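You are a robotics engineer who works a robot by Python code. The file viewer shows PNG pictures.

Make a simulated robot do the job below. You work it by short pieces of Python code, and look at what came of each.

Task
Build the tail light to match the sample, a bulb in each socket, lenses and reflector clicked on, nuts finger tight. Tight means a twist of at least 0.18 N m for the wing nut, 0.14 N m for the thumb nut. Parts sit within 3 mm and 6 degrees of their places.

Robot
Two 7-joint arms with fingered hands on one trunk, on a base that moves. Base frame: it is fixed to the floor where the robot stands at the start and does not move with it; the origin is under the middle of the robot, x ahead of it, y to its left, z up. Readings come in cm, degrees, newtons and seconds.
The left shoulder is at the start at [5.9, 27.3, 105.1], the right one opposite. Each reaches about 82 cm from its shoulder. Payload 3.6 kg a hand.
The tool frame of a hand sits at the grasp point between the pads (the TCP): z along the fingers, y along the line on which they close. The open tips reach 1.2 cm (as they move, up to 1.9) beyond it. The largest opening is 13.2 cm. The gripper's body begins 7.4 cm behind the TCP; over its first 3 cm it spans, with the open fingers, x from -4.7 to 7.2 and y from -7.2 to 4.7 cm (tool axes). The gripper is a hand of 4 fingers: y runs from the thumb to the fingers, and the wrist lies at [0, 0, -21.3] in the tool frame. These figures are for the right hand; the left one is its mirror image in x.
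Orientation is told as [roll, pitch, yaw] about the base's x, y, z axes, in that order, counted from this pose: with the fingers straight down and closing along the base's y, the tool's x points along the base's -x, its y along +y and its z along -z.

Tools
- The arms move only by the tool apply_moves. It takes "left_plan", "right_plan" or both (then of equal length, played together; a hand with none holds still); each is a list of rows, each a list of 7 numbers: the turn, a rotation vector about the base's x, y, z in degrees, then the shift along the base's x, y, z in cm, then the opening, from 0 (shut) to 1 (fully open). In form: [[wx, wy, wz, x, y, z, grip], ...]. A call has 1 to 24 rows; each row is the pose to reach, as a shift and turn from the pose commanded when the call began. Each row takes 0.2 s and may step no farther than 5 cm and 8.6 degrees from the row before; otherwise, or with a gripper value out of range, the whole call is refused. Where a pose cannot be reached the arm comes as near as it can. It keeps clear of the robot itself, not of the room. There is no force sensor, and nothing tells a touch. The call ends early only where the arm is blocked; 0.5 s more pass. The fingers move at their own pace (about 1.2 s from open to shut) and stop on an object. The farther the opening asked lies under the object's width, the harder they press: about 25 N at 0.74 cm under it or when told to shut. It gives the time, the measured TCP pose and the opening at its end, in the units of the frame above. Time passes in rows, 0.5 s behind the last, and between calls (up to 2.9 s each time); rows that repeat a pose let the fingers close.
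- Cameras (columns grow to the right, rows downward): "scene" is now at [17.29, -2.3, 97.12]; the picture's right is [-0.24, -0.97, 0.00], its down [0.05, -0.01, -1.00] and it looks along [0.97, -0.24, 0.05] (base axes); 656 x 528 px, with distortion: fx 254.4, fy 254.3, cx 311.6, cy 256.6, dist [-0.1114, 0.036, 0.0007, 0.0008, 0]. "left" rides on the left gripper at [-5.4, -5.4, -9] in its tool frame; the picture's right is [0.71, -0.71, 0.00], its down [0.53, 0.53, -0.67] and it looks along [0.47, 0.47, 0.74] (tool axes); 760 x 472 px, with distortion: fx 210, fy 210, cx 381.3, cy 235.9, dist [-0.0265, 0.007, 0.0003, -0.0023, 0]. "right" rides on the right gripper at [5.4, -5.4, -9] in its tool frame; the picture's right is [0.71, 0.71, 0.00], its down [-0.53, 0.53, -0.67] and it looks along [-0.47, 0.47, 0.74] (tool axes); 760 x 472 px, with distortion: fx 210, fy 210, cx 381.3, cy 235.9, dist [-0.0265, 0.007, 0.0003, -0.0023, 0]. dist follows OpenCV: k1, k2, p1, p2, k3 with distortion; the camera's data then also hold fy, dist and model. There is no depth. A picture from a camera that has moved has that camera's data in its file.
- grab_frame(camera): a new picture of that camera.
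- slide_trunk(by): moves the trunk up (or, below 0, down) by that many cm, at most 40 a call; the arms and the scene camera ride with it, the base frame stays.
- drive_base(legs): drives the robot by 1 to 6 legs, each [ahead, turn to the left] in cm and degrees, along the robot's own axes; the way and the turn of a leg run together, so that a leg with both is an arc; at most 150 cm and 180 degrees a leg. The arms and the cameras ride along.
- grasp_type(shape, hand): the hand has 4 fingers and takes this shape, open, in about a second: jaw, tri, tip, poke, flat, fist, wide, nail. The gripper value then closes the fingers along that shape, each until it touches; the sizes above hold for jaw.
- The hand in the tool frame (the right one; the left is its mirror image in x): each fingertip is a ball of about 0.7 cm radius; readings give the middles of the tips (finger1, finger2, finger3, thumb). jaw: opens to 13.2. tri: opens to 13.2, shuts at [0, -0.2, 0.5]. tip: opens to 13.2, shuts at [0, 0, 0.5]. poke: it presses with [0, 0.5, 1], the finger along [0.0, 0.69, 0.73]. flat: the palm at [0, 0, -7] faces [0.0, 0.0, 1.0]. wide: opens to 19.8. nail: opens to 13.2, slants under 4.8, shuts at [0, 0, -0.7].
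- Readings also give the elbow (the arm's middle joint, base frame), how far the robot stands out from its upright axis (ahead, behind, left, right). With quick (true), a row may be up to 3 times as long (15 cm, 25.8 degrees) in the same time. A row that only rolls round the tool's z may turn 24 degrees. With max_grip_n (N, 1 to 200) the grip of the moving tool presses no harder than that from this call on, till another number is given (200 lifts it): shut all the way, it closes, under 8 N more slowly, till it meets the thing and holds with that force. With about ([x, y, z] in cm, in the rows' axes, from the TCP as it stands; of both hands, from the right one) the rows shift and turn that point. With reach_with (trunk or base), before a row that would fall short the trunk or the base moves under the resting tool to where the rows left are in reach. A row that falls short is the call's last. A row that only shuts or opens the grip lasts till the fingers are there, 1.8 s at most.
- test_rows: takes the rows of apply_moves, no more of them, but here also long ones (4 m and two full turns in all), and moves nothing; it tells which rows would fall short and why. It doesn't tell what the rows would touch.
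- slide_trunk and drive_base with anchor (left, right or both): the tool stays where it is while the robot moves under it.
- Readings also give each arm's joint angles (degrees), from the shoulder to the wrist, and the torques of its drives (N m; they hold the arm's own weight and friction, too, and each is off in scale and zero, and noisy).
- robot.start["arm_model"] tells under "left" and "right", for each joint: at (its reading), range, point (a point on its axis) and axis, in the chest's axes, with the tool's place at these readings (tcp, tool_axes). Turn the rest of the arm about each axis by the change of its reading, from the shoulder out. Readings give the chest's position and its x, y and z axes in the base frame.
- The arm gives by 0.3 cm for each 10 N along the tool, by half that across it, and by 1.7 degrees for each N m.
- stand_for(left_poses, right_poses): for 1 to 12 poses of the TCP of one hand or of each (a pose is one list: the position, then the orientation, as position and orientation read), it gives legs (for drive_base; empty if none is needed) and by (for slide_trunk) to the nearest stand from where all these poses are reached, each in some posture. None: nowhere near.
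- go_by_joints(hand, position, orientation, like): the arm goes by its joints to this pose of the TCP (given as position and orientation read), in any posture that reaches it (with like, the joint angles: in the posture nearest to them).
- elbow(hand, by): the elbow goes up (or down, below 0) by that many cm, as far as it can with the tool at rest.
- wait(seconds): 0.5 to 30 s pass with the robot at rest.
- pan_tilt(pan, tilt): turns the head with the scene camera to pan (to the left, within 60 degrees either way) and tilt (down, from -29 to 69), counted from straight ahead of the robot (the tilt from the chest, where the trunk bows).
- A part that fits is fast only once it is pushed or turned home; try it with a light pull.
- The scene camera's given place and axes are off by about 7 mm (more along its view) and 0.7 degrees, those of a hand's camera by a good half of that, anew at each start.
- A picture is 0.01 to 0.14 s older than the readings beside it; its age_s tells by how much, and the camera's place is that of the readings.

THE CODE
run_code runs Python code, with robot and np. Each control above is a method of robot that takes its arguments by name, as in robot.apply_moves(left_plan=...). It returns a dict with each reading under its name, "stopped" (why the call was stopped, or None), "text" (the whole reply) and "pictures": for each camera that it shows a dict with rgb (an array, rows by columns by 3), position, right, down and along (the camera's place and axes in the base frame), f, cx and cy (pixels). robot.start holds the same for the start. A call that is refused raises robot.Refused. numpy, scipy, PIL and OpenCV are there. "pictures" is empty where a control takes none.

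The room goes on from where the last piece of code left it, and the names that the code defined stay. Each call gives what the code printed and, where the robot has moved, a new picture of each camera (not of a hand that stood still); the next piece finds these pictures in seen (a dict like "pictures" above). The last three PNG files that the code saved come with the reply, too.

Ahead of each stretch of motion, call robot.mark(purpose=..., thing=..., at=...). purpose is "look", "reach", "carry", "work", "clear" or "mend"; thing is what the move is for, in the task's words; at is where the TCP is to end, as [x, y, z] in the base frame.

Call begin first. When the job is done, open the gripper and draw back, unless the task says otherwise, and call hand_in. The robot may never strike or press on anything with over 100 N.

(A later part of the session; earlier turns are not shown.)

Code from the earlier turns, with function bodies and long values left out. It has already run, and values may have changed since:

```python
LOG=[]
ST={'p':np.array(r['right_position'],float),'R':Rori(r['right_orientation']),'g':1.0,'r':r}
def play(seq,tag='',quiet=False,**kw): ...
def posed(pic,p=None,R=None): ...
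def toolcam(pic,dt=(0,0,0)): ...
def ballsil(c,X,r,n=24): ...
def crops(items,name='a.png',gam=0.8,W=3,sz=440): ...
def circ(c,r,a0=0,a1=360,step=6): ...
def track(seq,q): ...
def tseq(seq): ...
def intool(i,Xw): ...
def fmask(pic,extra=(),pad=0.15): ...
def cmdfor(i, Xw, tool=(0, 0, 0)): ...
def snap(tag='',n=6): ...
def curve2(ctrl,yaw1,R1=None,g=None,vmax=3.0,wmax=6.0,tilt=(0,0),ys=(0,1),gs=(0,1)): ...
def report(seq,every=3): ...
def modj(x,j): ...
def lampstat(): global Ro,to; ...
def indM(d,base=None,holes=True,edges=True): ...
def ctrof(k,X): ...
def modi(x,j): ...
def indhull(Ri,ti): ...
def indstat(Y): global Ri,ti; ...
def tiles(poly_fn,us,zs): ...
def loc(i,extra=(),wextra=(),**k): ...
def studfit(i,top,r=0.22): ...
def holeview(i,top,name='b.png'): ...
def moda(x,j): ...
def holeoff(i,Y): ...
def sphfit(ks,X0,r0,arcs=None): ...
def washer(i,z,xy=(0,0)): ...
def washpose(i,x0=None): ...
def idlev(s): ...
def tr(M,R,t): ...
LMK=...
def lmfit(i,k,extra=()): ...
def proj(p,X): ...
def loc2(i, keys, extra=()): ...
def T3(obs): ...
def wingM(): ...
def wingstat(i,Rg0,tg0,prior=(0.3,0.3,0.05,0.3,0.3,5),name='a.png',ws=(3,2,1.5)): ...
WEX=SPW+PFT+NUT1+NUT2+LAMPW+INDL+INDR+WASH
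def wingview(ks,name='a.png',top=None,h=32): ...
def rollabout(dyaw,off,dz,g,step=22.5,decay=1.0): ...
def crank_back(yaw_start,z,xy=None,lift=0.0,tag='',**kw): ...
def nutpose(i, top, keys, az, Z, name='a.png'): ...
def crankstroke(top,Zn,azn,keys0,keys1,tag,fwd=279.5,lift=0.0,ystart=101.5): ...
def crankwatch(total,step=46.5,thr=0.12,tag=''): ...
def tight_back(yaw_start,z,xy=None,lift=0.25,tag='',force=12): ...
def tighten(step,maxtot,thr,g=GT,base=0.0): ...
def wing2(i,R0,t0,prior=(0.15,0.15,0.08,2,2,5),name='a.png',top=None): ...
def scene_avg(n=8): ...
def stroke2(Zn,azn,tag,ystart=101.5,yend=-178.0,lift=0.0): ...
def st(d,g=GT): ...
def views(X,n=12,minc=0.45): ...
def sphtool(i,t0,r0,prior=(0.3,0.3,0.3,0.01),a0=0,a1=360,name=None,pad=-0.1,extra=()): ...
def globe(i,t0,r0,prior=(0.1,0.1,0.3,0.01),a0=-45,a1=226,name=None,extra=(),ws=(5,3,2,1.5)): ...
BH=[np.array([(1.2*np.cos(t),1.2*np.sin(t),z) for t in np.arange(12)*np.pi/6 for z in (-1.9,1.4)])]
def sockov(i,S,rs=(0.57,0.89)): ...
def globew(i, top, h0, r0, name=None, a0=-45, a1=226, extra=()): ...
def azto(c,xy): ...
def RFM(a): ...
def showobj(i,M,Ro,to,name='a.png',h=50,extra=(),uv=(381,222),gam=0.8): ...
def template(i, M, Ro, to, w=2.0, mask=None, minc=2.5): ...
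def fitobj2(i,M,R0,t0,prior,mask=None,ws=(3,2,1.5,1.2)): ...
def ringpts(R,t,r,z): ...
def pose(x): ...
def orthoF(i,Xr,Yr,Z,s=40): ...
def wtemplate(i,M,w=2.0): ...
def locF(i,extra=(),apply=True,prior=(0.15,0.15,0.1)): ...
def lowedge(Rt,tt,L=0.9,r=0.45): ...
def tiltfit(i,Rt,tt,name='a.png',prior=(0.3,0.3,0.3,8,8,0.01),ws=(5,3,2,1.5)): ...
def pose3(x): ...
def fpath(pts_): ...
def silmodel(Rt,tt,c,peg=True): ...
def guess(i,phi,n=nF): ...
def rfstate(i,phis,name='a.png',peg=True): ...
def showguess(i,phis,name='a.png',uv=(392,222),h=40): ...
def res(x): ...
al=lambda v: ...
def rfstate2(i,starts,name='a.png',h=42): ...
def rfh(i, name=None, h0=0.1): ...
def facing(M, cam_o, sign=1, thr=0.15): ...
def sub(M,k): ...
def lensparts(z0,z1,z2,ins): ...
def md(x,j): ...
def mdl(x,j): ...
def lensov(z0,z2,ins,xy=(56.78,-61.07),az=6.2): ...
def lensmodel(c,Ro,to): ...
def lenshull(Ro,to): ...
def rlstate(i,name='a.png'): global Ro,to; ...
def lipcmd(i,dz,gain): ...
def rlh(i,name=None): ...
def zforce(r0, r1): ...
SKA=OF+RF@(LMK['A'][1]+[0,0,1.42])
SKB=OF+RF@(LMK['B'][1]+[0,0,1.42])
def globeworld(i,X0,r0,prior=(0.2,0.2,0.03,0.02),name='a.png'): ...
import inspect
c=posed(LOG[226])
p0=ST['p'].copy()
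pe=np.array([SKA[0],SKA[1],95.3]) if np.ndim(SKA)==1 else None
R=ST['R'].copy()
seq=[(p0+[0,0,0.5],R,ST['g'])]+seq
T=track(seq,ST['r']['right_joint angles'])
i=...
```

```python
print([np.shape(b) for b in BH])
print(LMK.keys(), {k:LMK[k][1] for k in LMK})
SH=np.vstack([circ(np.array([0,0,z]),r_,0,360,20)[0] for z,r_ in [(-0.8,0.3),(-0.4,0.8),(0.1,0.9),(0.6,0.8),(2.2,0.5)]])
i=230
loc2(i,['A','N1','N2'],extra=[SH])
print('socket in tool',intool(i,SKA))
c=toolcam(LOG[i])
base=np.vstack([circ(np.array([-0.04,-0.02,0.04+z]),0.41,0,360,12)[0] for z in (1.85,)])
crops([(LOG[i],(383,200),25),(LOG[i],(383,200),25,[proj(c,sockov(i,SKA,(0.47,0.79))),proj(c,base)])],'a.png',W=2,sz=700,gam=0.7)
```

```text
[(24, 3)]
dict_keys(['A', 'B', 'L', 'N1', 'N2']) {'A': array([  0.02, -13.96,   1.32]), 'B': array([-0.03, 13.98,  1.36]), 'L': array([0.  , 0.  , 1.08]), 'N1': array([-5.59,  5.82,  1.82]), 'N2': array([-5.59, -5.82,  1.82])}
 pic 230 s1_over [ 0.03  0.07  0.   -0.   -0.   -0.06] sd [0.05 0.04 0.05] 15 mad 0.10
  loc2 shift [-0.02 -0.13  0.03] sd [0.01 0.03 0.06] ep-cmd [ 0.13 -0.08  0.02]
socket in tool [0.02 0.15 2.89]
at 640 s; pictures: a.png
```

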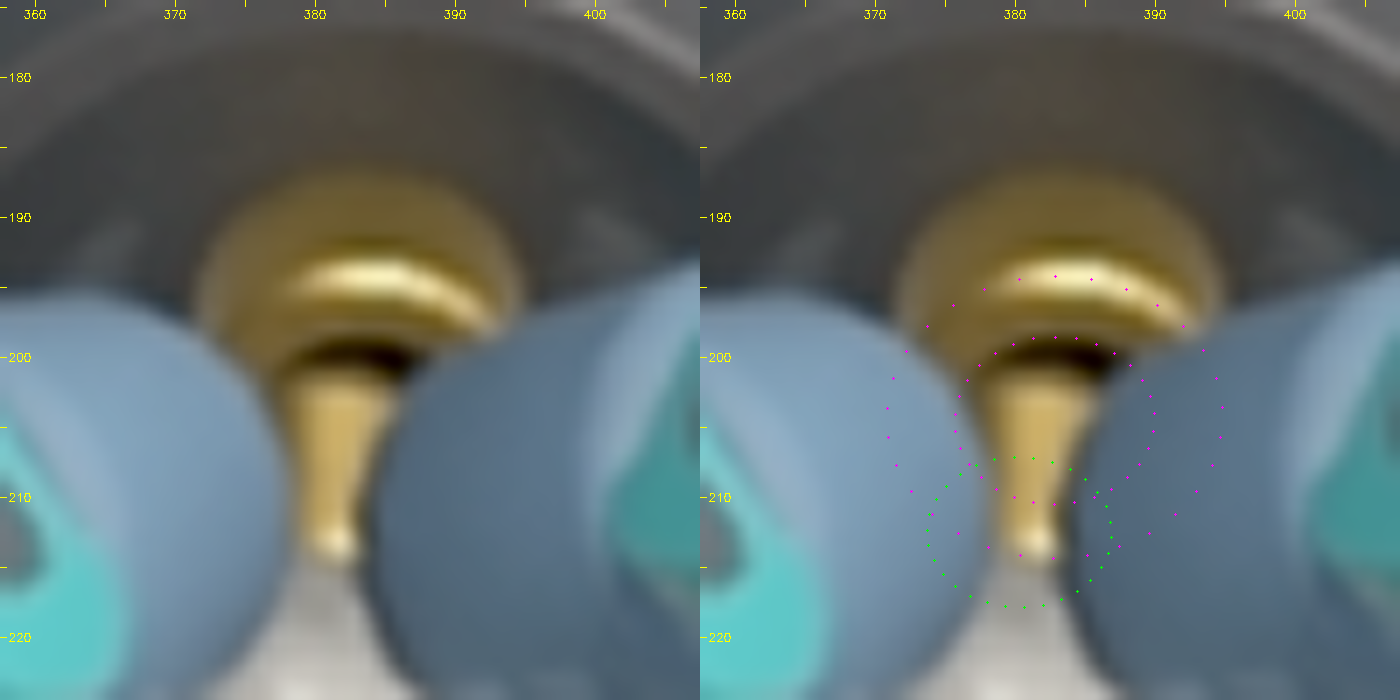

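```python
for k in range(len(LOG)):
    c=posed(LOG[k]);D=SKA-c['position'];d=np.linalg.norm(D)
    if k>60 and d<15.5 and D@c['along']/d>0.5: print(k,LOG[k]['tag'],round(d,1),proj(c,SKA[None])[0].round(),round(np.degrees(np.arccos(-D[2]/d))),end=' | ')
crops([(LOG[229],(381,215),25),(LOG[230],(381,215),25),(LOG[180],(381,215),25),(LOG[186],(381,215),25),(LOG[187],(381,215),25),(LOG[179],(381,215),25)],'a.png',W=3,sz=500,gam=0.9)
```

```text
72 th2_over 14.8 [556. 165.] 45 | 73 th2_on 13.6 [586. 184.] 51 | 77 th2_s4 15.4 [551. 253.] 58 | 98 indA_over 14.2 [383. 201.] 33 | 99 indA_near 13.6 [377. 206.] 34 | 100 indA_near2 13.4 [379. 211.] 35 | 101 indA_in 12.8 [379. 218.] 37 | 102 indA_seat 12.1 [379. 228.] 40 | 103 indA_rel 14.2 [382. 203.] 33 | 109 w1_over 10.6 [396. 106.] 11 | 110 w1_near 9.7 [400. 103.] 11 | 111 w1_in 9.0 [402. 106.] 11 | 112 w1_down 8.2 [402. 113.] 13 | 113 w1_rel 11.0 [397.  98.] 9 | 126 wn1_over 13.2 [464. 139.] 26 | 127 wn1_near 12.6 [464. 141.] 27 | 128 wn1_on 11.9 [471. 149.] 29 | 129 wn1_on2 11.7 [473. 151.] 30 | 131 wn1_b2 10.2 [355. 107.] 12 | 133 wn1_s3b 11.8 [475. 155.] 31 | 135 wn1_s4b 11.8 [477. 156.] 31 | 137 wn1_s5b 11.7 [478. 155.] 31 | 139 wn1_s6b 11.6 [478. 157.] 32 | 230 s1_over 14.0 [383. 205.] 34 |
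at 640 s; pictures: a.png
```

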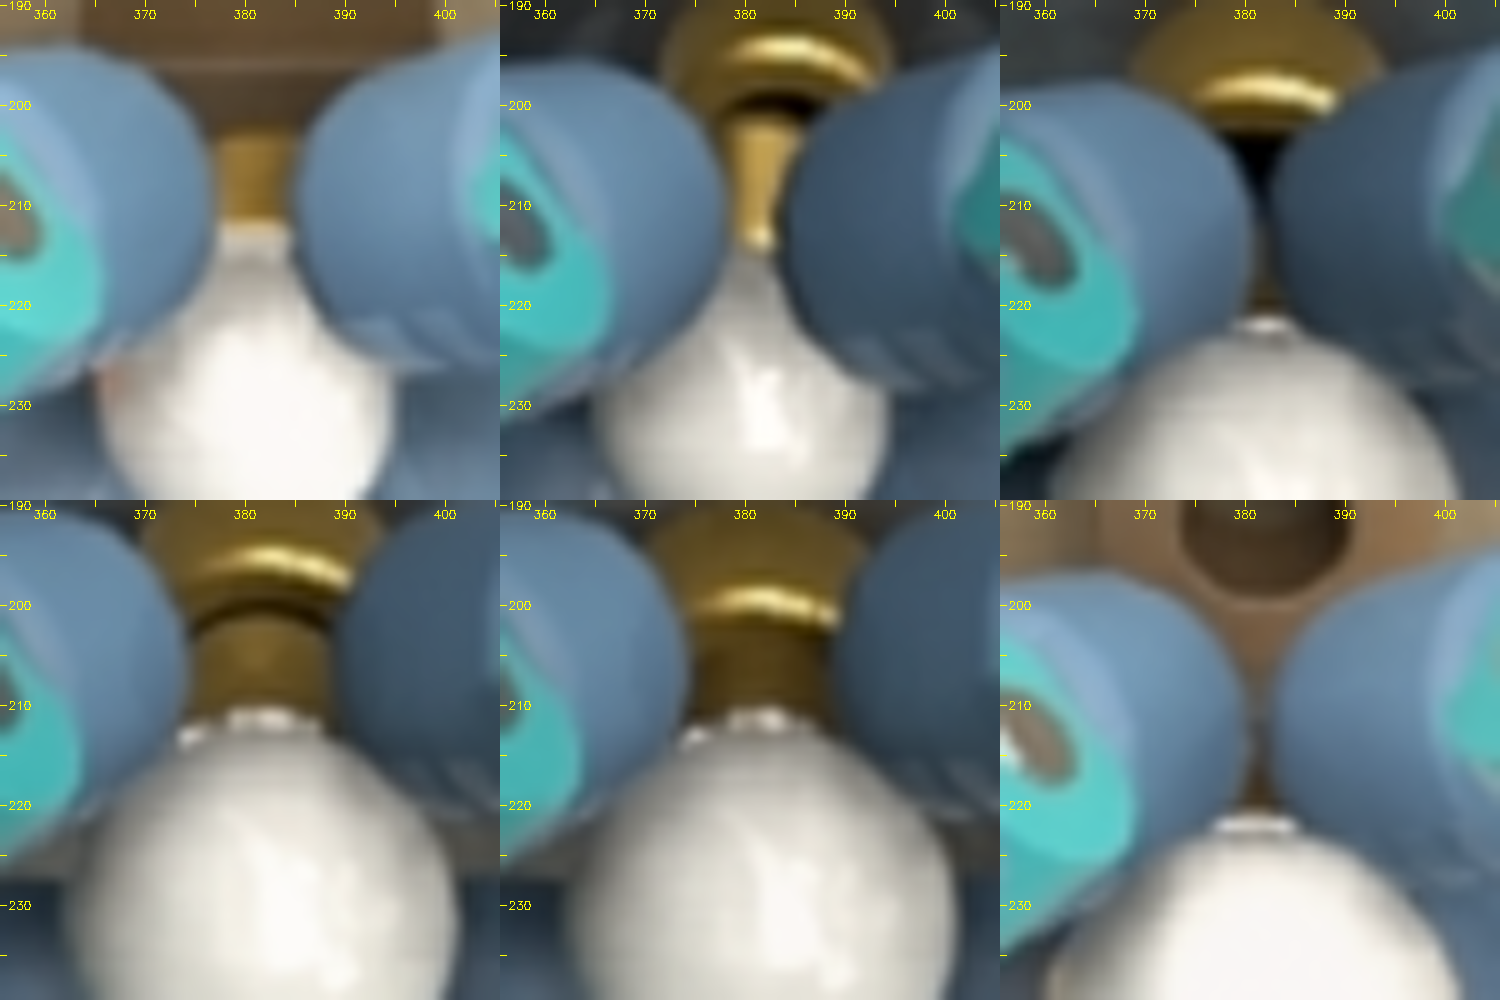

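```python
i=230
tgt=cmdfor(i,SKA,tool=(0,0,2.4));p0=ST['p'].copy();R=ST['R'].copy()
tgt[:2]=p0[:2]+0.7*(tgt[:2]-p0[:2]);print(p0,tgt)
play([(p0+(tgt-p0)*s,R,0.055) for s in (0.25,0.5,0.75,1,1,1)],'s1_up',max_grip_n=8)
i=len(LOG)-1;print(ST['r']['right_fingertips'])
x=globe(i,(0.0,0.0,-0.3),0.76,prior=(0.08,0.08,0.5,0.01),name='a.png')
```

```text
[81.78 -5.42 95.3 ] [81.69 -5.37 94.81]
t 642.5 stop None pos [81.75, -5.46, 95.0] ori [-0.1, 0.1, 51.1] open 1.79 jaw
   q [16.2, 100.7, -89.2, 87.9, 128.6, -21.0, -88.2] tau [1.75, 14.15, 1.52, -1.33, -0.01, -0.08, -0.02] elb [72.65, -13.79, 142.68] chest [13.23, -16.39, 139.31]
   err [ 0.06 -0.09  0.19] [-0.14 -0.02 -0.1 ] pic 231
[[1.03, -0.01, 0.34], [-0.05, 1.35, 0.43], [-1.41, 0.02, 0.42], [0.01, -1.09, 0.34]]
  mad/inl/n [(0.25, 0.91, 33)]
  globe in tool [-0.05 -0.02 -0.03  0.76] sd [0.06 0.06 0.1  0.01]
at 642 s; pictures: scene, right, a.png
```

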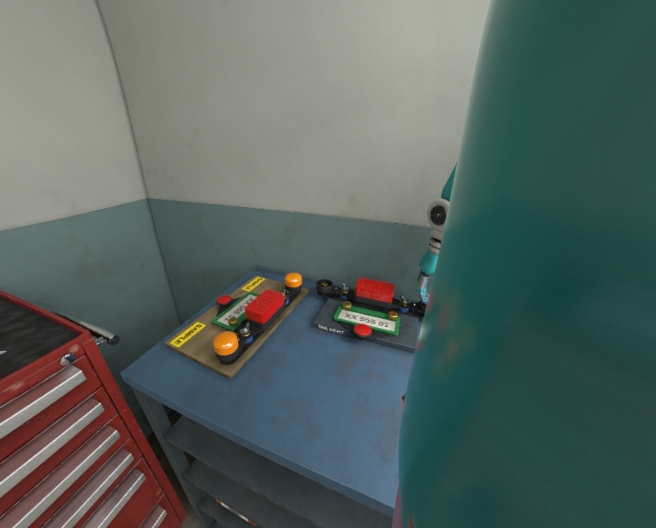

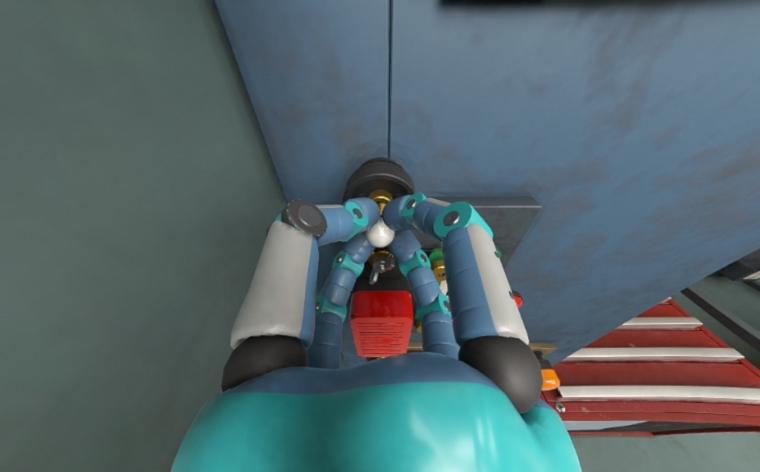

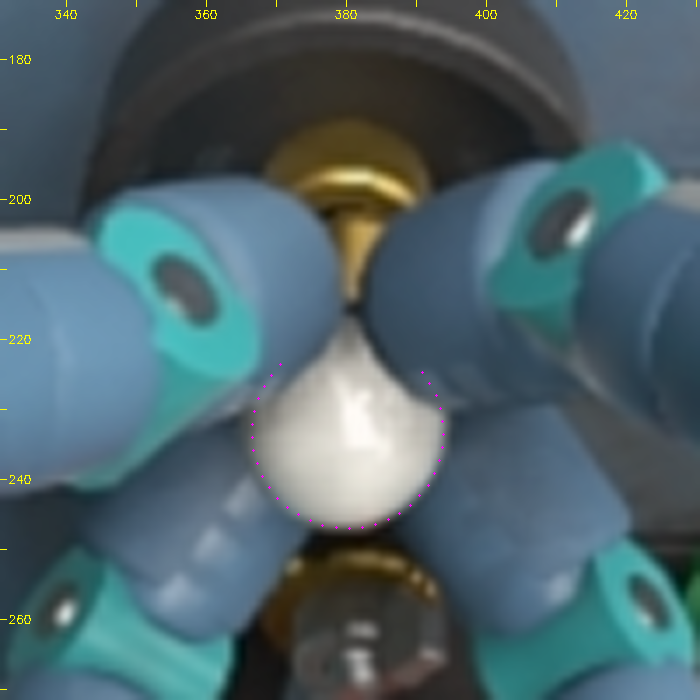

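```python
snap('s1_up2',n=10);i=len(LOG)-1
c=toolcam(LOG[i]);tips=np.array(ST['r']['right_fingertips'])
ov=[np.vstack([ballsil(c,t+[0,0,dz],0.7) for t in tips]) for dz in (0,0.18)]
crops([(LOG[i],(381,220),32),(LOG[i],(381,220),32,ov)],'a.png',W=2,sz=760,gam=0.8)
x=globe(i,(-0.15,0.1,0.15),0.76,prior=(0.08,0.08,0.5,0.01))
```

```text
mad/inl/n [(0.24, 0.88, 33)]
  globe in tool [-0.15  0.08  0.11  0.76] sd [0.05 0.05 0.08 0.01]
at 642 s; pictures: a.png
```

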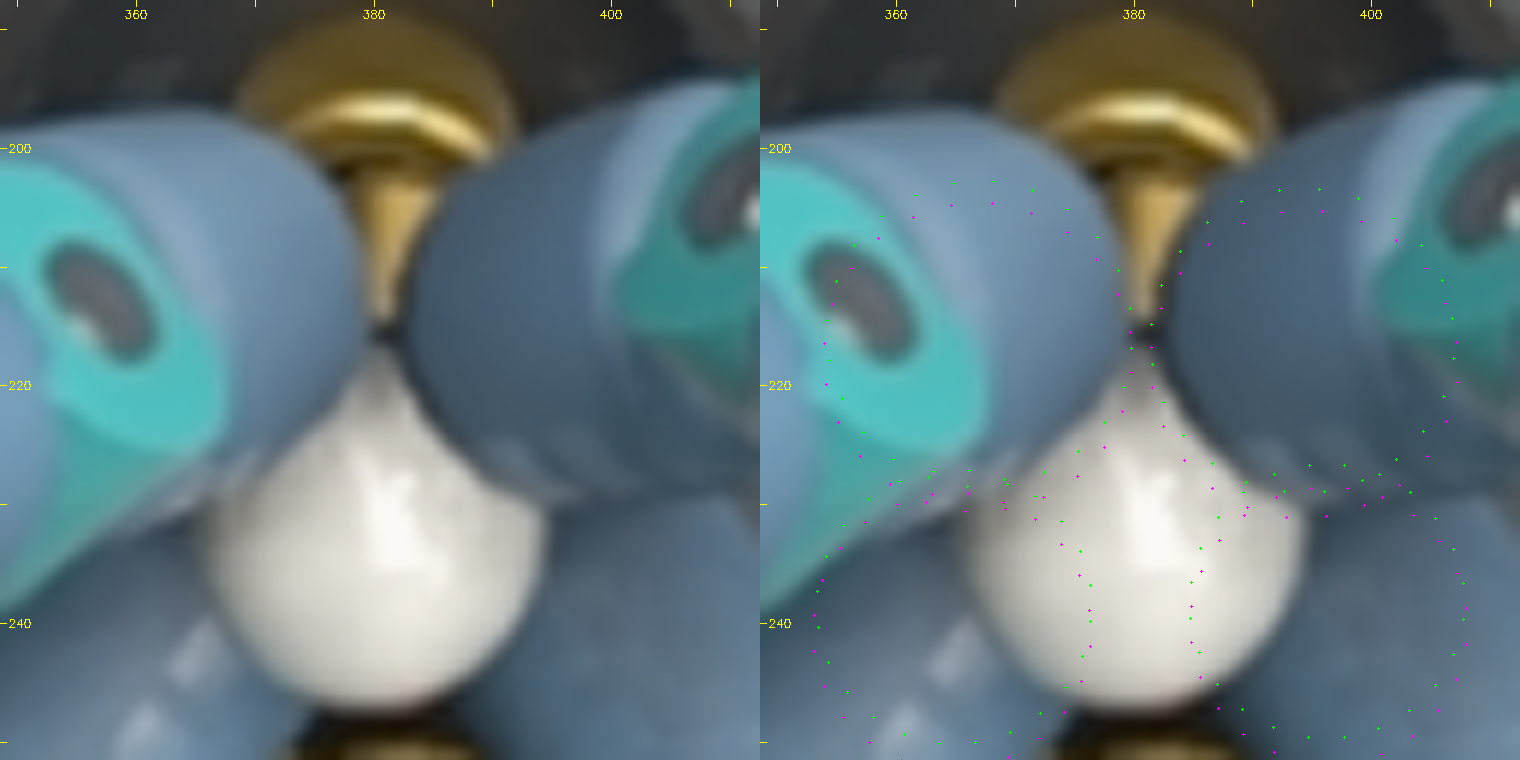

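```python
i=len(LOG)-1
cT=np.array([1,-1,0])/np.sqrt(2);sT=np.array([1,1,0])/np.sqrt(2)
def csz(t): t=np.array(t);return np.array([t@cT,t@sT,t[2]])
def fromcsz(c_,s_,z_): return c_*cT+s_*sT+np.array([0,0,z_])
SH=np.vstack([circ(np.array([0,0,z]),r_,0,360,20)[0] for z,r_ in [(-0.8,0.3),(-0.4,0.8),(0.1,0.9),(0.6,0.8),(2.0,0.5)]])
loc2(i,['A','N1','N2'],extra=[SH]);print('socket csz',csz(intool(i,SKA)))
R=ST['R'].copy()
def rimcmd(i,S,c_,z_,s_=0.0): return cmdfor(i,S,tool=fromcsz(c_-2.09,s_,z_+0.2))
wp=[rimcmd(i,SKA,c_,z_) for c_,z_ in [(1.8,2.05),(1.45,1.8),(1.25,1.55),(1.1,1.38),(0.95,1.36),(0.8,1.36),(0.65,1.36),(0.5,1.36)]]
print(ST['p']);print(np.array(wp).round(2))
robot.mark(purpose='mend',thing='first small bulb',at=[float(v) for v in wp[-1]])
play([(p,R,0.055) for p in wp],'s1_rim',max_grip_n=2.5)
i=len(LOG)-1;print(ST['r']['right_fingertips'])
loc2(i,['A','N1','N2'],extra=[SH]);print('socket csz',csz(intool(i,SKA)))
x=globe(i,(-0.15,0.1,0.1),0.76,prior=(0.08,0.08,0.5,0.01))
crops([(LOG[i-1],(381,220),32),(LOG[i],(381,220),32)],'a.png',W=2,sz=760,gam=0.8)
```

```text
pic 232 s1_up2 [-0.    0.07  0.04  0.01  0.03 -0.05] sd [0.05 0.04 0.05] 18 mad 0.10
  loc2 shift [-0.03 -0.08 -0.01] sd [0.01 0.03 0.06] ep-cmd [ 0.01 -0.02  0.02]
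socket csz [ 0.04 -0.09  2.4 ]
[81.69 -5.37 94.81]
[[81.81 -5.69 94.66]
 [81.85 -6.03 94.41]
 [81.87 -6.23 94.16]
 [81.88 -6.38 93.99]
 [81.9  -6.53 93.97]
 [81.91 -6.68 93.97]
 [81.93 -6.83 93.97]
 [81.95 -6.98 93.97]]
t 644.6 stop None pos [81.9, -6.99, 94.16] ori [-0.1, 0.1, 51.1] open 1.81 jaw
   q [12.5, 100.0, -88.1, 87.1, 133.1, -19.2, -93.4] tau [1.61, 13.61, 1.32, -1.59, 0.0, -0.05, -0.02] elb [72.83, -14.07, 142.25] chest [13.23, -16.39, 139.31]
   err [-0.05 -0.01  0.19] [-0.14 -0.02 -0.1 ] pic 233
[[1.3, -0.01, 0.35], [0.02, 1.2, 0.33], [-1.19, -0.03, 0.34], [-0.05, -1.2, 0.38]]
 pic 233 s1_rim [-0.02  0.05  0.04 -0.    0.04 -0.04] sd [0.05 0.05 0.05] 8 mad 0.14
  loc2 shift [-0.   -0.01 -0.05] sd [0.04 0.05 0.05] ep-cmd [-0.02  0.06 -0.  ]
socket csz [-1.51 -0.02  1.54]
  mad/inl/n [(0.26, 0.76, 34)]
  globe in tool [-0.08  0.13 -0.06  0.81] sd [0.09 0.09 0.14 0.01]
at 645 s; pictures: scene, right, a.png
```

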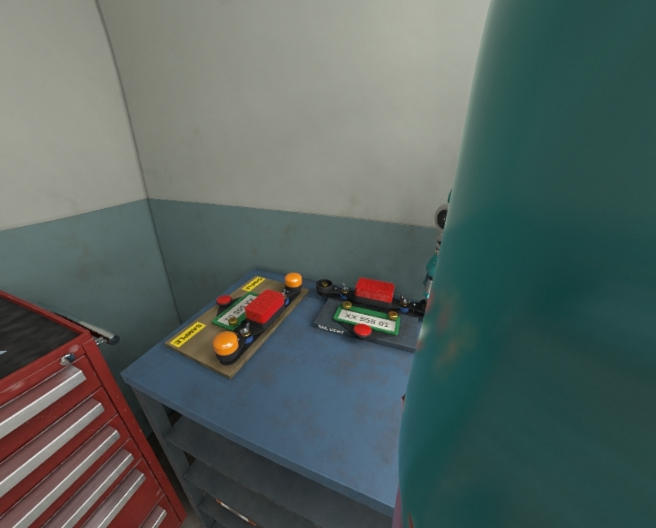

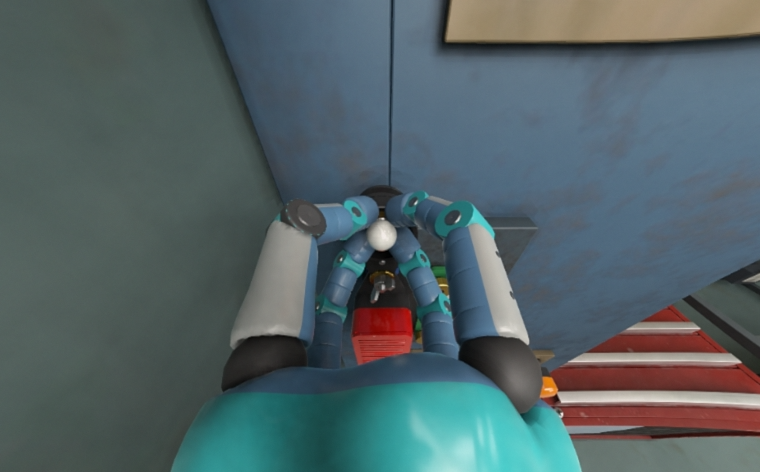

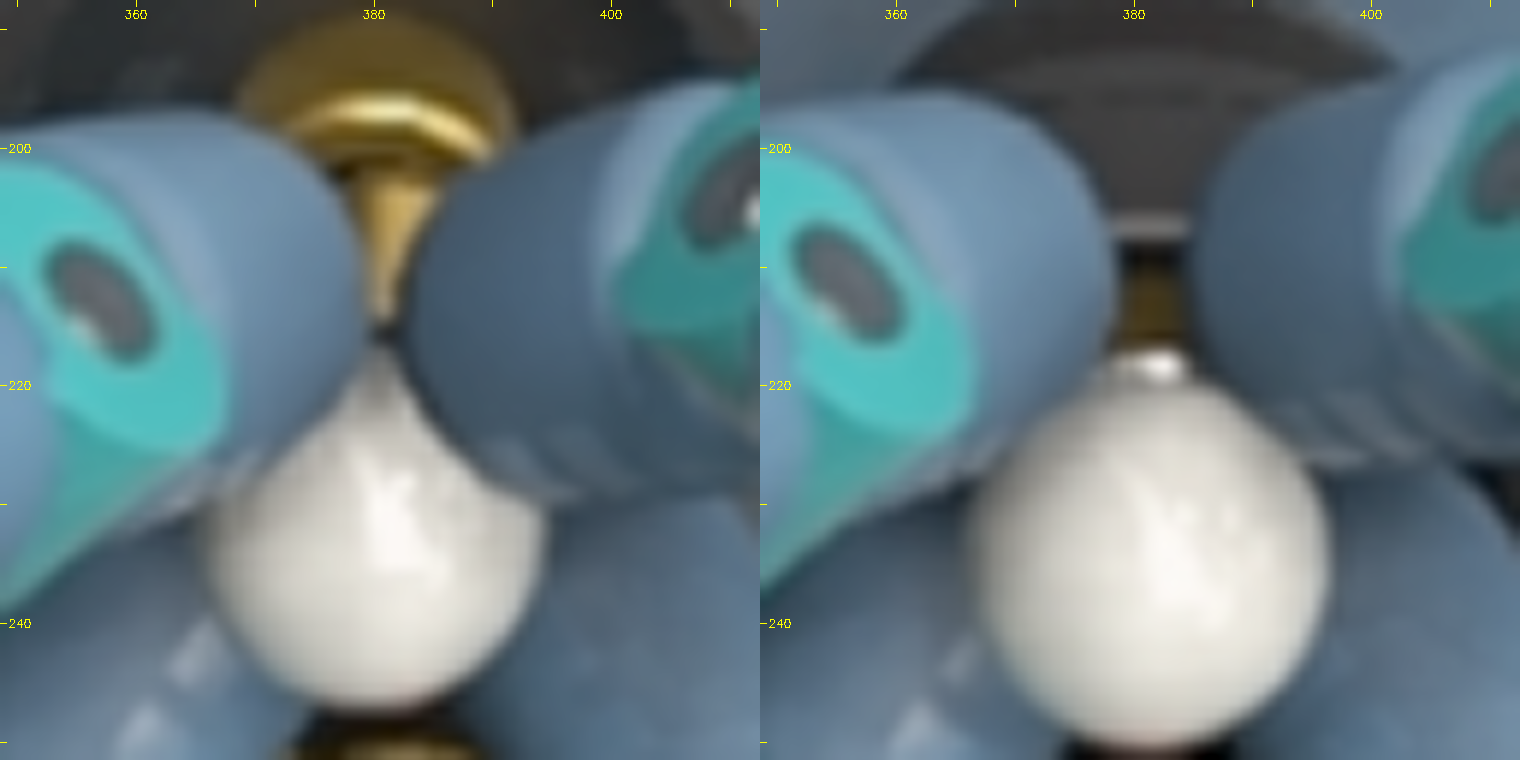

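```python
i=233;c=toolcam(LOG[i])
rim=np.vstack([(circ(SKA+[0,0,0.2],r_,0,360,120)[0]-LOG[i]['ep'])@LOG[i]['eR'] for r_ in (2.09,2.38)])
G=globe(i,(0.03,0.0,-0.2),0.82,prior=(0.05,0.05,0.5,0.02));print(csz(G))
def bulbov(G,th=0,ph=0,L=1.7):
    a=fromcsz(np.sin(np.radians(th)),np.sin(np.radians(ph)),0);a[2]=np.sqrt(1-a@a)
    e1=np.cross(a,sT);e1/=np.linalg.norm(e1);e2=np.cross(a,e1);t=np.linspace(0,2*np.pi,36,endpoint=False)
    return np.vstack([G+a*l+r_*(np.outer(np.cos(t),e1)+np.outer(np.sin(t),e2)) for l,r_ in ((L,0.41),(0.85,0.5))])
crops([(LOG[i],(381,214),16),(LOG[i],(381,214),16,[proj(c,rim),proj(c,bulbov(G))])],'a.png',W=2,sz=760,gam=0.55)
im=LOG[i]['rgb'][202:222,380:383].astype(float).mean(1);print(np.c_[np.arange(202,222),im].round())
```

```text
mad/inl/n [(0.26, 0.76, 34)]
  globe in tool [ 0.03  0.01 -0.25  0.8 ] sd [0.04 0.04 0.06 0.01]
[ 0.01  0.03 -0.25]
[[202.  46.  45.  45.]
 [203.  45.  44.  45.]
 [204.  44.  43.  43.]
 [205.  49.  48.  48.]
 [206.  79.  78.  77.]
 [207.  85.  84.  83.]
 [208.  34.  34.  33.]
 [209.  12.  12.  10.]
 [210.  18.  17.  11.]
 [211.  33.  28.  17.]
 [212.  45.  37.  19.]
 [213.  46.  37.  16.]
 [214.  48.  38.  16.]
 [215.  50.  40.  18.]
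 [216.  45.  36.  17.]
 [217.  93.  85.  73.]
 [218. 186. 181. 173.]
 [219. 161. 158. 152.]
 [220. 130. 128. 123.]
 [221. 148. 146. 140.]]
at 645 s; pictures: a.png
```

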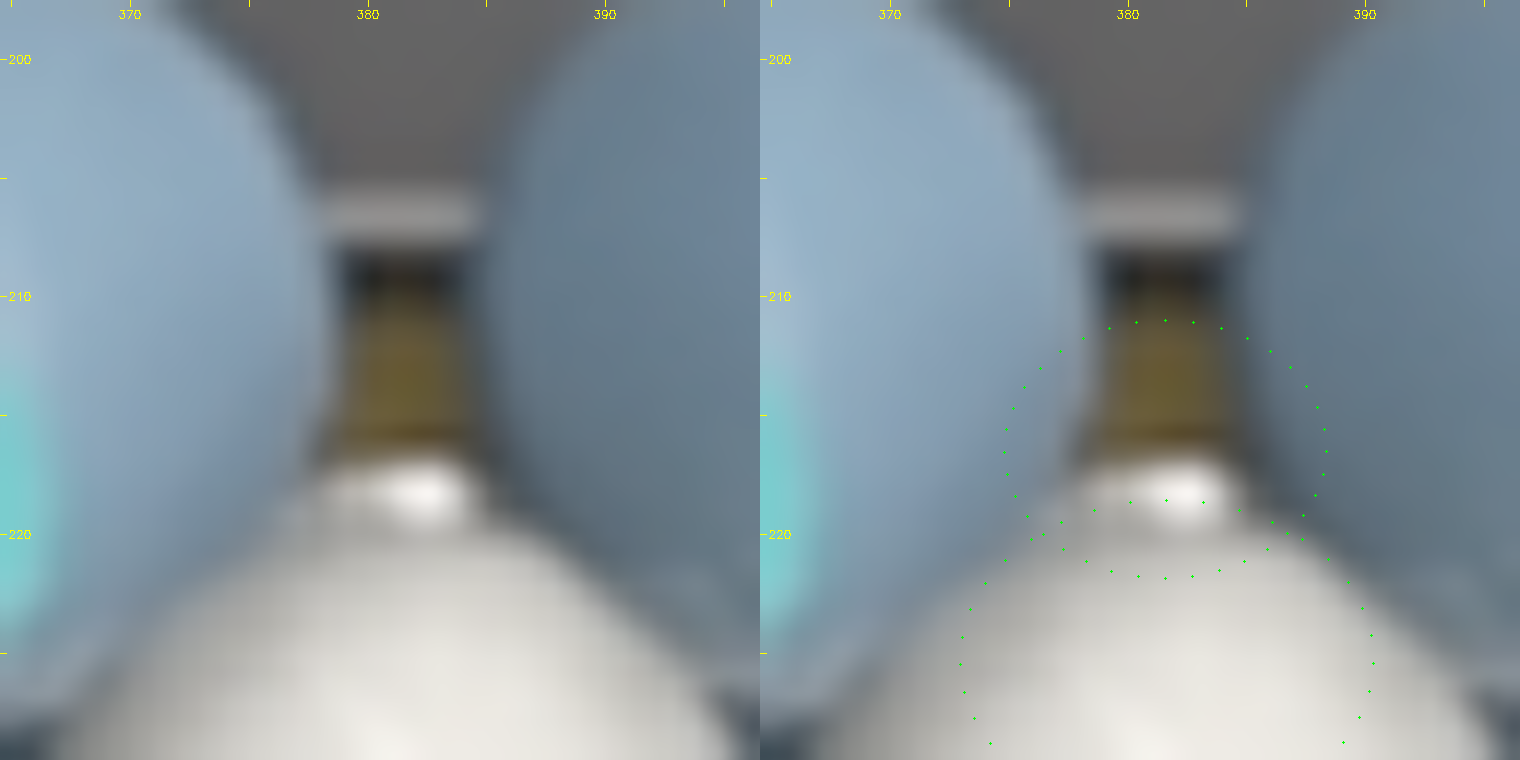

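```python
i=233;R=ST['R'].copy();p0=ST['p'].copy()
tgt=cmdfor(i,SKA,tool=(0.02,0.0,1.98));print(p0,tgt)
robot.mark(purpose='carry',thing='first small bulb',at=[float(tgt[0]),float(tgt[1]),93.55])
d=tgt-p0
seq=[(p0+d*[a,a,b],R,g_) for a,b,g_ in [(0.05,0.6,.055),(0.25,1,.055),(0.55,1,.055),(0.85,1,.055),(1,1,.055),(1,1,.10),(1,1,.10)]]
play(seq,'s1_near')
def sbcheck(S,keys,g0=(0.0,0.0,-0.1),h=20,vc=212):
    i=len(LOG)-1;print(ST['r']['right_fingertips']);c=toolcam(LOG[i])
    loc2(i,keys,extra=[SH]);print('socket csz',csz(intool(i,S)))
    tp=np.array(ST['r']['right_fingertips']);m=np.array([(tp[0,0]+tp[2,0])/2,(tp[1,1]+tp[3,1])/2,g0[2]])
    G=globe(i,m,0.8,prior=(0.05,0.05,0.5,0.02));print('globe csz',csz(G))
    so=np.vstack([(circ(S,r_,0,360,12)[0]-LOG[i]['ep'])@LOG[i]['eR'] for r_ in (0.47,0.79)])
    crops([(LOG[i],(381,vc),h),(LOG[i],(381,vc),h,[proj(c,so),proj(c,bulbov(G))])],'a.png',W=2,sz=760,gam=0.6)
    return i,G
i,G=sbcheck(SKA,['A','N1','N2'])
```

```text
[81.95 -6.98 93.97] [81.82 -5.46 94.42]
t 646.7 stop None pos [81.82, -5.49, 94.67] ori [-0.1, 0.1, 51.1] open 1.32 jaw
   q [15.2, 100.2, -88.4, 87.3, 128.9, -20.9, -88.7] tau [1.85, 14.24, 1.56, -1.34, 0.01, -0.07, -0.04] elb [72.8, -13.62, 142.16] chest [13.23, -16.39, 139.31]
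   err [ 0.   -0.03  0.25] [-0.14 -0.02 -0.1 ] pic 234
[[1.36, 0.09, 0.56], [0.05, 1.31, 0.54], [-1.29, -0.07, 0.55], [0.06, -1.35, 0.51]]
 pic 234 s1_near [-0.04  0.04  0.06 -0.01  0.06 -0.03] sd [0.05 0.04 0.05] 13 mad 0.10
  loc2 shift [ 0.03 -0.1  -0.01] sd [0.03 0.03 0.06] ep-cmd [ 0.01 -0.04  0.08]
socket csz [-0.08  0.03  2.06]
  mad/inl/n [(0.12, 0.79, 33)]
  globe in tool [ 0.06 -0.01 -0.04  0.84] sd [0.04 0.04 0.07 0.01]
globe csz [ 0.05  0.03 -0.04]
at 647 s; pictures: scene, right, a.png
```

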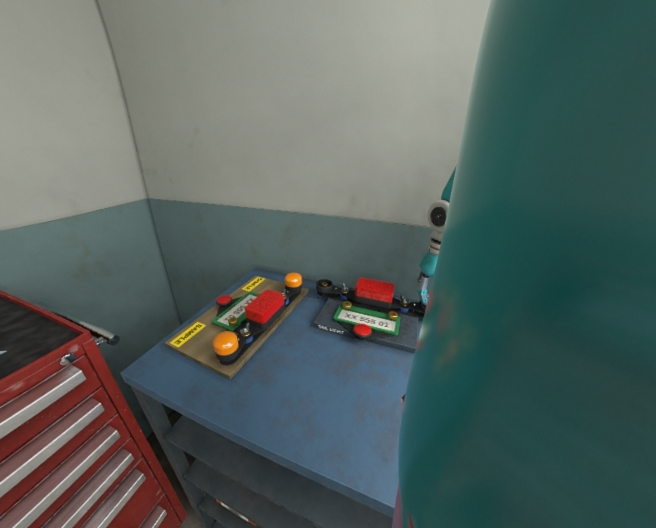

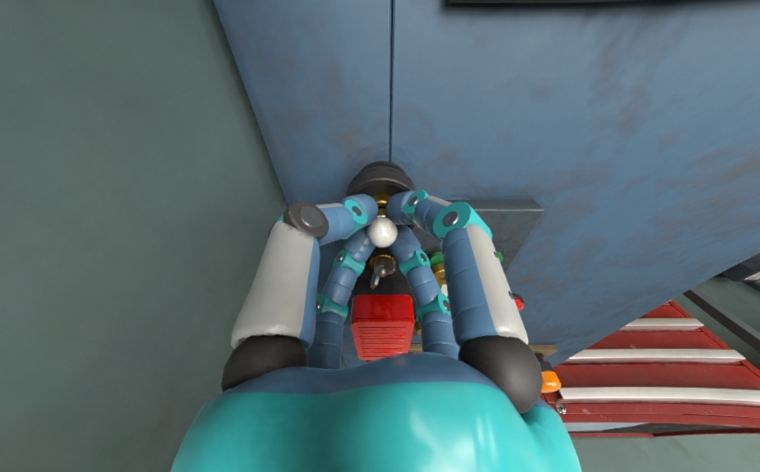

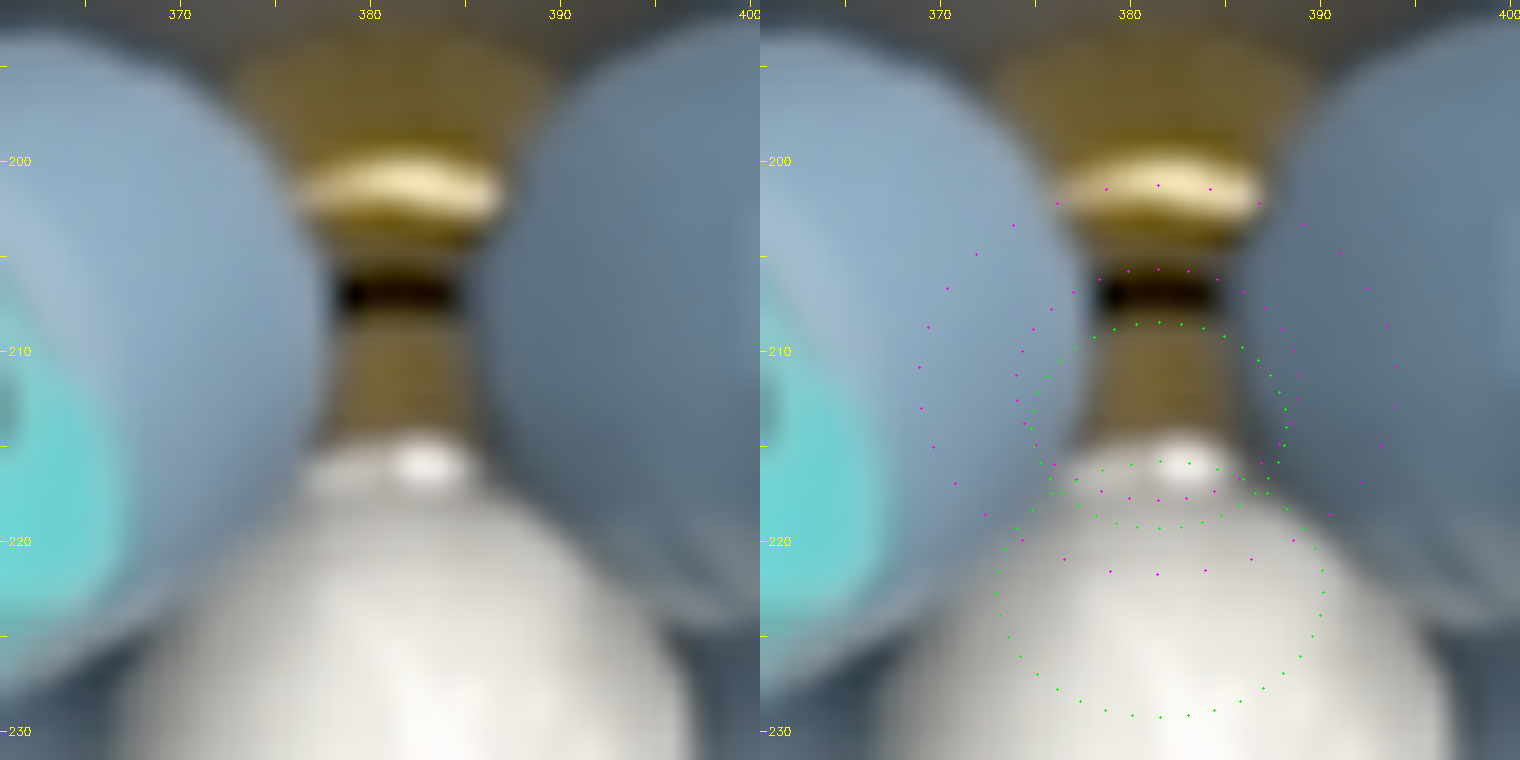

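```python
p0=ST['p'].copy();R=ST['R'].copy()
tgt=cmdfor(i,SKA,tool=fromcsz(0.04,0.03,1.8));print(p0,tgt)
d=tgt-p0
play([(p0+d*[a,a,b],R,.10) for a,b in [(0.8,0.4),(1,1)]],'s1_near2')
i,G=sbcheck(SKA,['A','N1','N2'])
```

```text
[81.82 -5.46 94.42] [81.8  -5.34 94.16]
t 650.6 stop None pos [81.8, -5.36, 94.51] ori [-0.1, 0.0, 51.1] open 1.36 jaw
   q [15.2, 99.7, -88.4, 86.9, 128.6, -20.9, -88.3] tau [2.44, 13.6, 1.2, -1.12, -0.09, 0.03, 0.01] elb [72.83, -13.51, 141.94] chest [13.22, -16.39, 139.31]
   err [-0.   -0.02  0.35] [-0.06 -0.08 -0.1 ] pic 235
[[1.36, 0.09, 0.56], [0.05, 1.31, 0.54], [-1.29, -0.07, 0.55], [0.06, -1.35, 0.51]]
 pic 235 s1_near2 [-0.04  0.03  0.05 -0.01  0.06 -0.03] sd [0.05 0.04 0.05] 14 mad 0.12
  loc2 shift [-0.02 -0.02 -0.05] sd [0.02 0.05 0.1 ] ep-cmd [-0.04  0.01  0.04]
socket csz [ 0.1  -0.01  1.76]
  mad/inl/n [(0.25, 0.68, 34)]
  globe in tool [ 0.06 -0.01 -0.09  0.81] sd [0.04 0.04 0.07 0.01]
globe csz [ 0.05  0.04 -0.09]
at 651 s; pictures: scene, a.png
```

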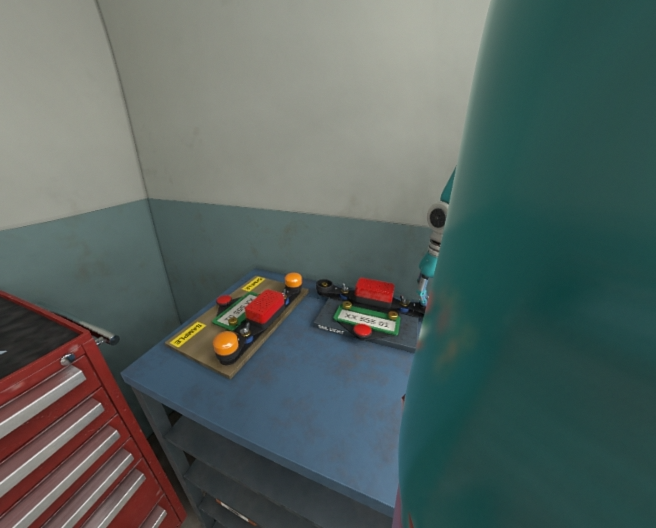

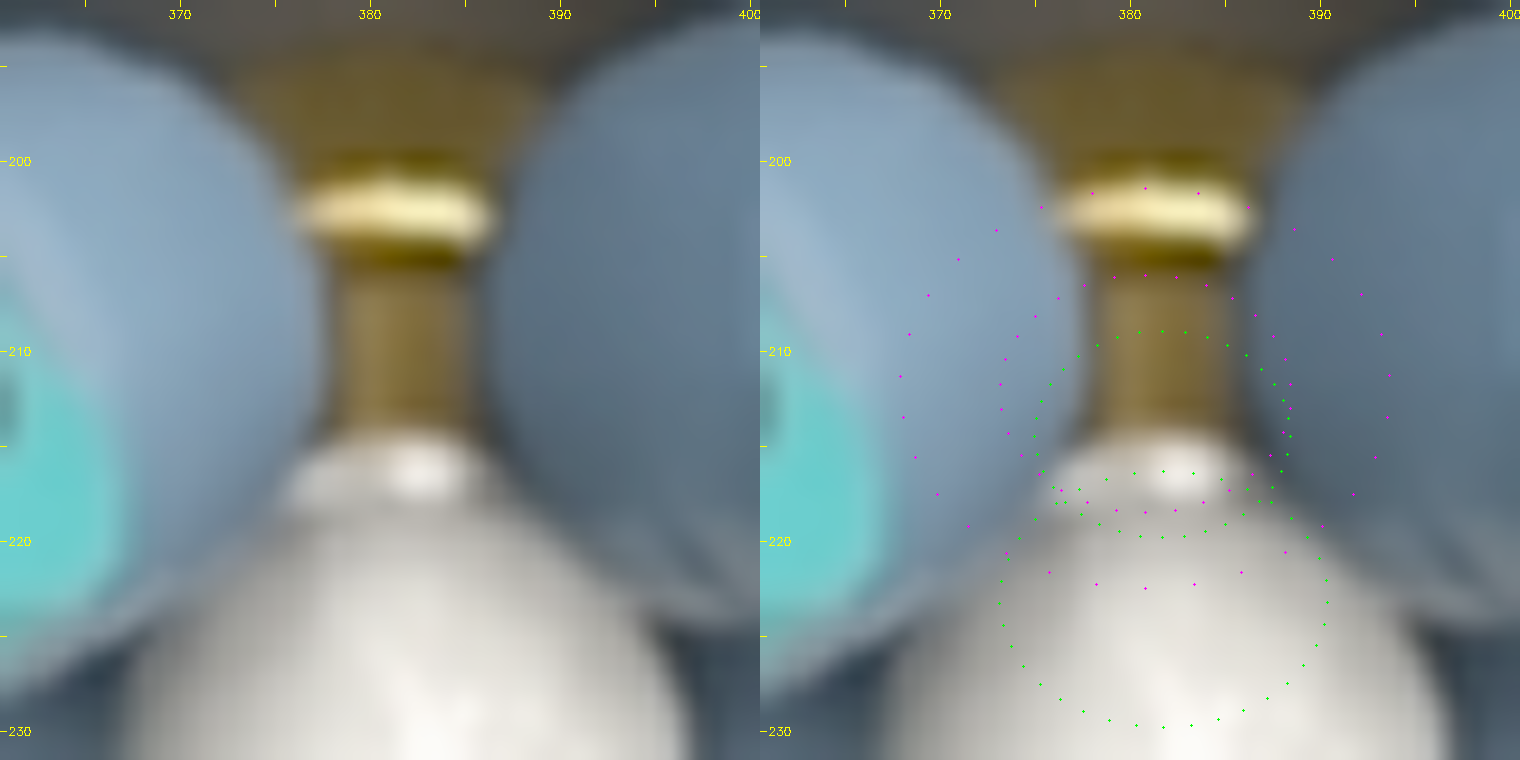

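```python
snap('s1_near3',n=10);i=len(LOG)-1
for k in (234,235,236):
    im=LOG[k]['rgb'][198:220,380:383].astype(float).mean(1);print(k,im[:,0].round().astype(int),'\n   ',im[:,2].round().astype(int))
crops([(LOG[k],(381,218),30) for k in (234,235,236)],'a.png',W=3,sz=520,gam=0.7)
```

```text
234 [ 60  70 137 215 149  72  56  46  20   8  29  59  67  67  67  66  73 128 177 154 142 155] 
    [ 12   9  57 123  65   8  10  13   0   0   6  23  23  20  21  22  37 102 160 141 130 144]
235 [ 57  59  60 116 215 212 105  59  66  84  90  90  88  85  84  84 105 160 189 183 149 150] 
    [ 15  13   6  42 121 116  27   1  13  29  31  30  29  28  27  28  56 124 166 169 138 139]
236 [ 57  59  60 116 215 213 106  59  66  85  91  90  88  85  85  84 106 161 189 184 150 150] 
    [ 15  13   6  43 122 116  27   1  13  29  32  30  28  27  27  28  56 125 166 169 138 139]
at 651 s; pictures: a.png
```

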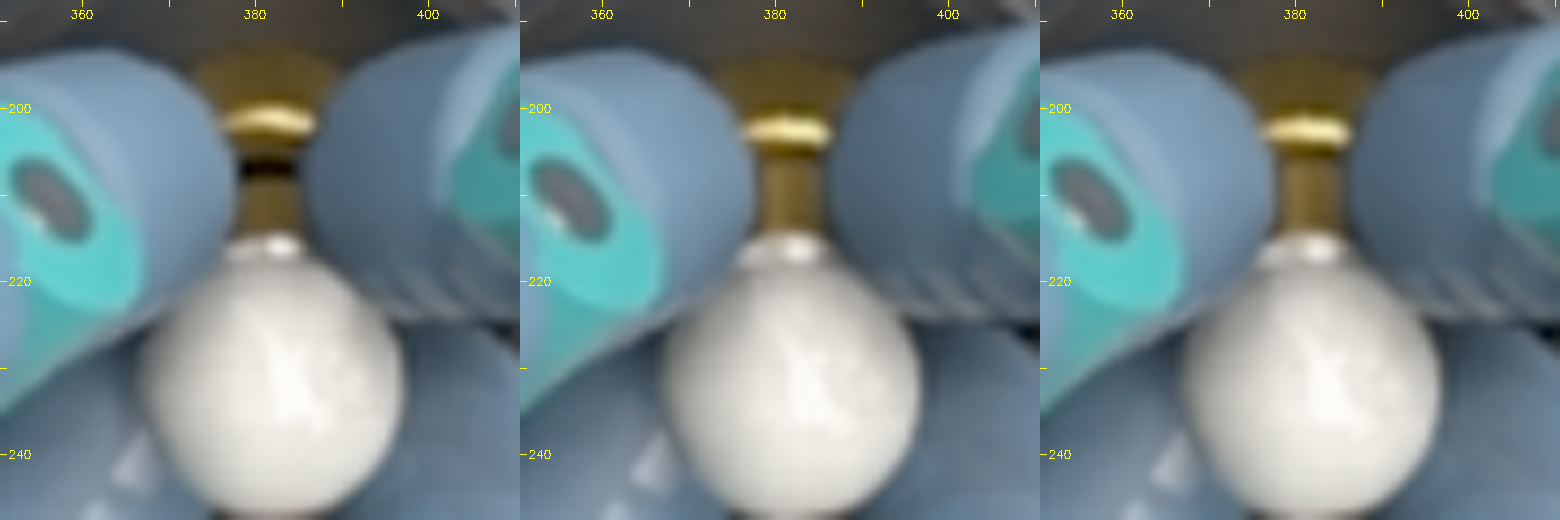

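```python
p0=ST['p'].copy();R=ST['R'].copy()
d=R@fromcsz(-0.26,0.05,0.3);print(d)
play([(p0+d*[a,a,b],R,.10) for a,b in [(0.7,0.2),(1,0.6),(1,1)]],'s1_in')
i,G=sbcheck(SKA,['A','N1','N2'])
im=LOG[i]['rgb'][198:220,380:383].astype(float).mean(1);print(im[:,0].round().astype(int),'\n',im[:,2].round().astype(int))
```

```text
[-0.08  0.25 -0.3 ]
t 651.5 stop None pos [81.74, -5.28, 94.16] ori [-0.1, 0.0, 51.2] open 1.36 jaw
   q [15.5, 99.0, -88.4, 86.3, 128.0, -21.0, -87.7] tau [2.41, 13.72, 1.58, -1.46, -0.06, -0.1, 0.02] elb [72.54, -13.39, 141.84] chest [13.23, -16.39, 139.31]
   err [ 0.01 -0.19  0.3 ] [-0.06 -0.08 -0.  ] pic 237
[[1.36, 0.09, 0.56], [0.05, 1.31, 0.54], [-1.29, -0.07, 0.55], [0.06, -1.35, 0.51]]
 pic 237 s1_in [ 0.01  0.08  0.03 -0.01  0.02 -0.06] sd [0.05 0.04 0.05] 14 mad 0.10
  loc2 shift [ 0.05 -0.01 -0.14] sd [0.02 0.04 0.09] ep-cmd [ 0.07  0.04 -0.08]
socket csz [0.37 0.05 1.34]
  mad/inl/n [(0.23, 0.74, 34)]
  globe in tool [ 0.07  0.01 -0.03  0.8 ] sd [0.07 0.07 0.1  0.01]
globe csz [ 0.04  0.06 -0.03]
[ 61  61  88 176 222 115  67  74  74  76  82  84  87  91  93 110 156 177 173 146 133 143] 
 [ 16  10  23  93 133  38   5  18  20  21  26  26  28  30  32  51 110 148 156 133 121 132]
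at 652 s; pictures: scene, right, a.png
```

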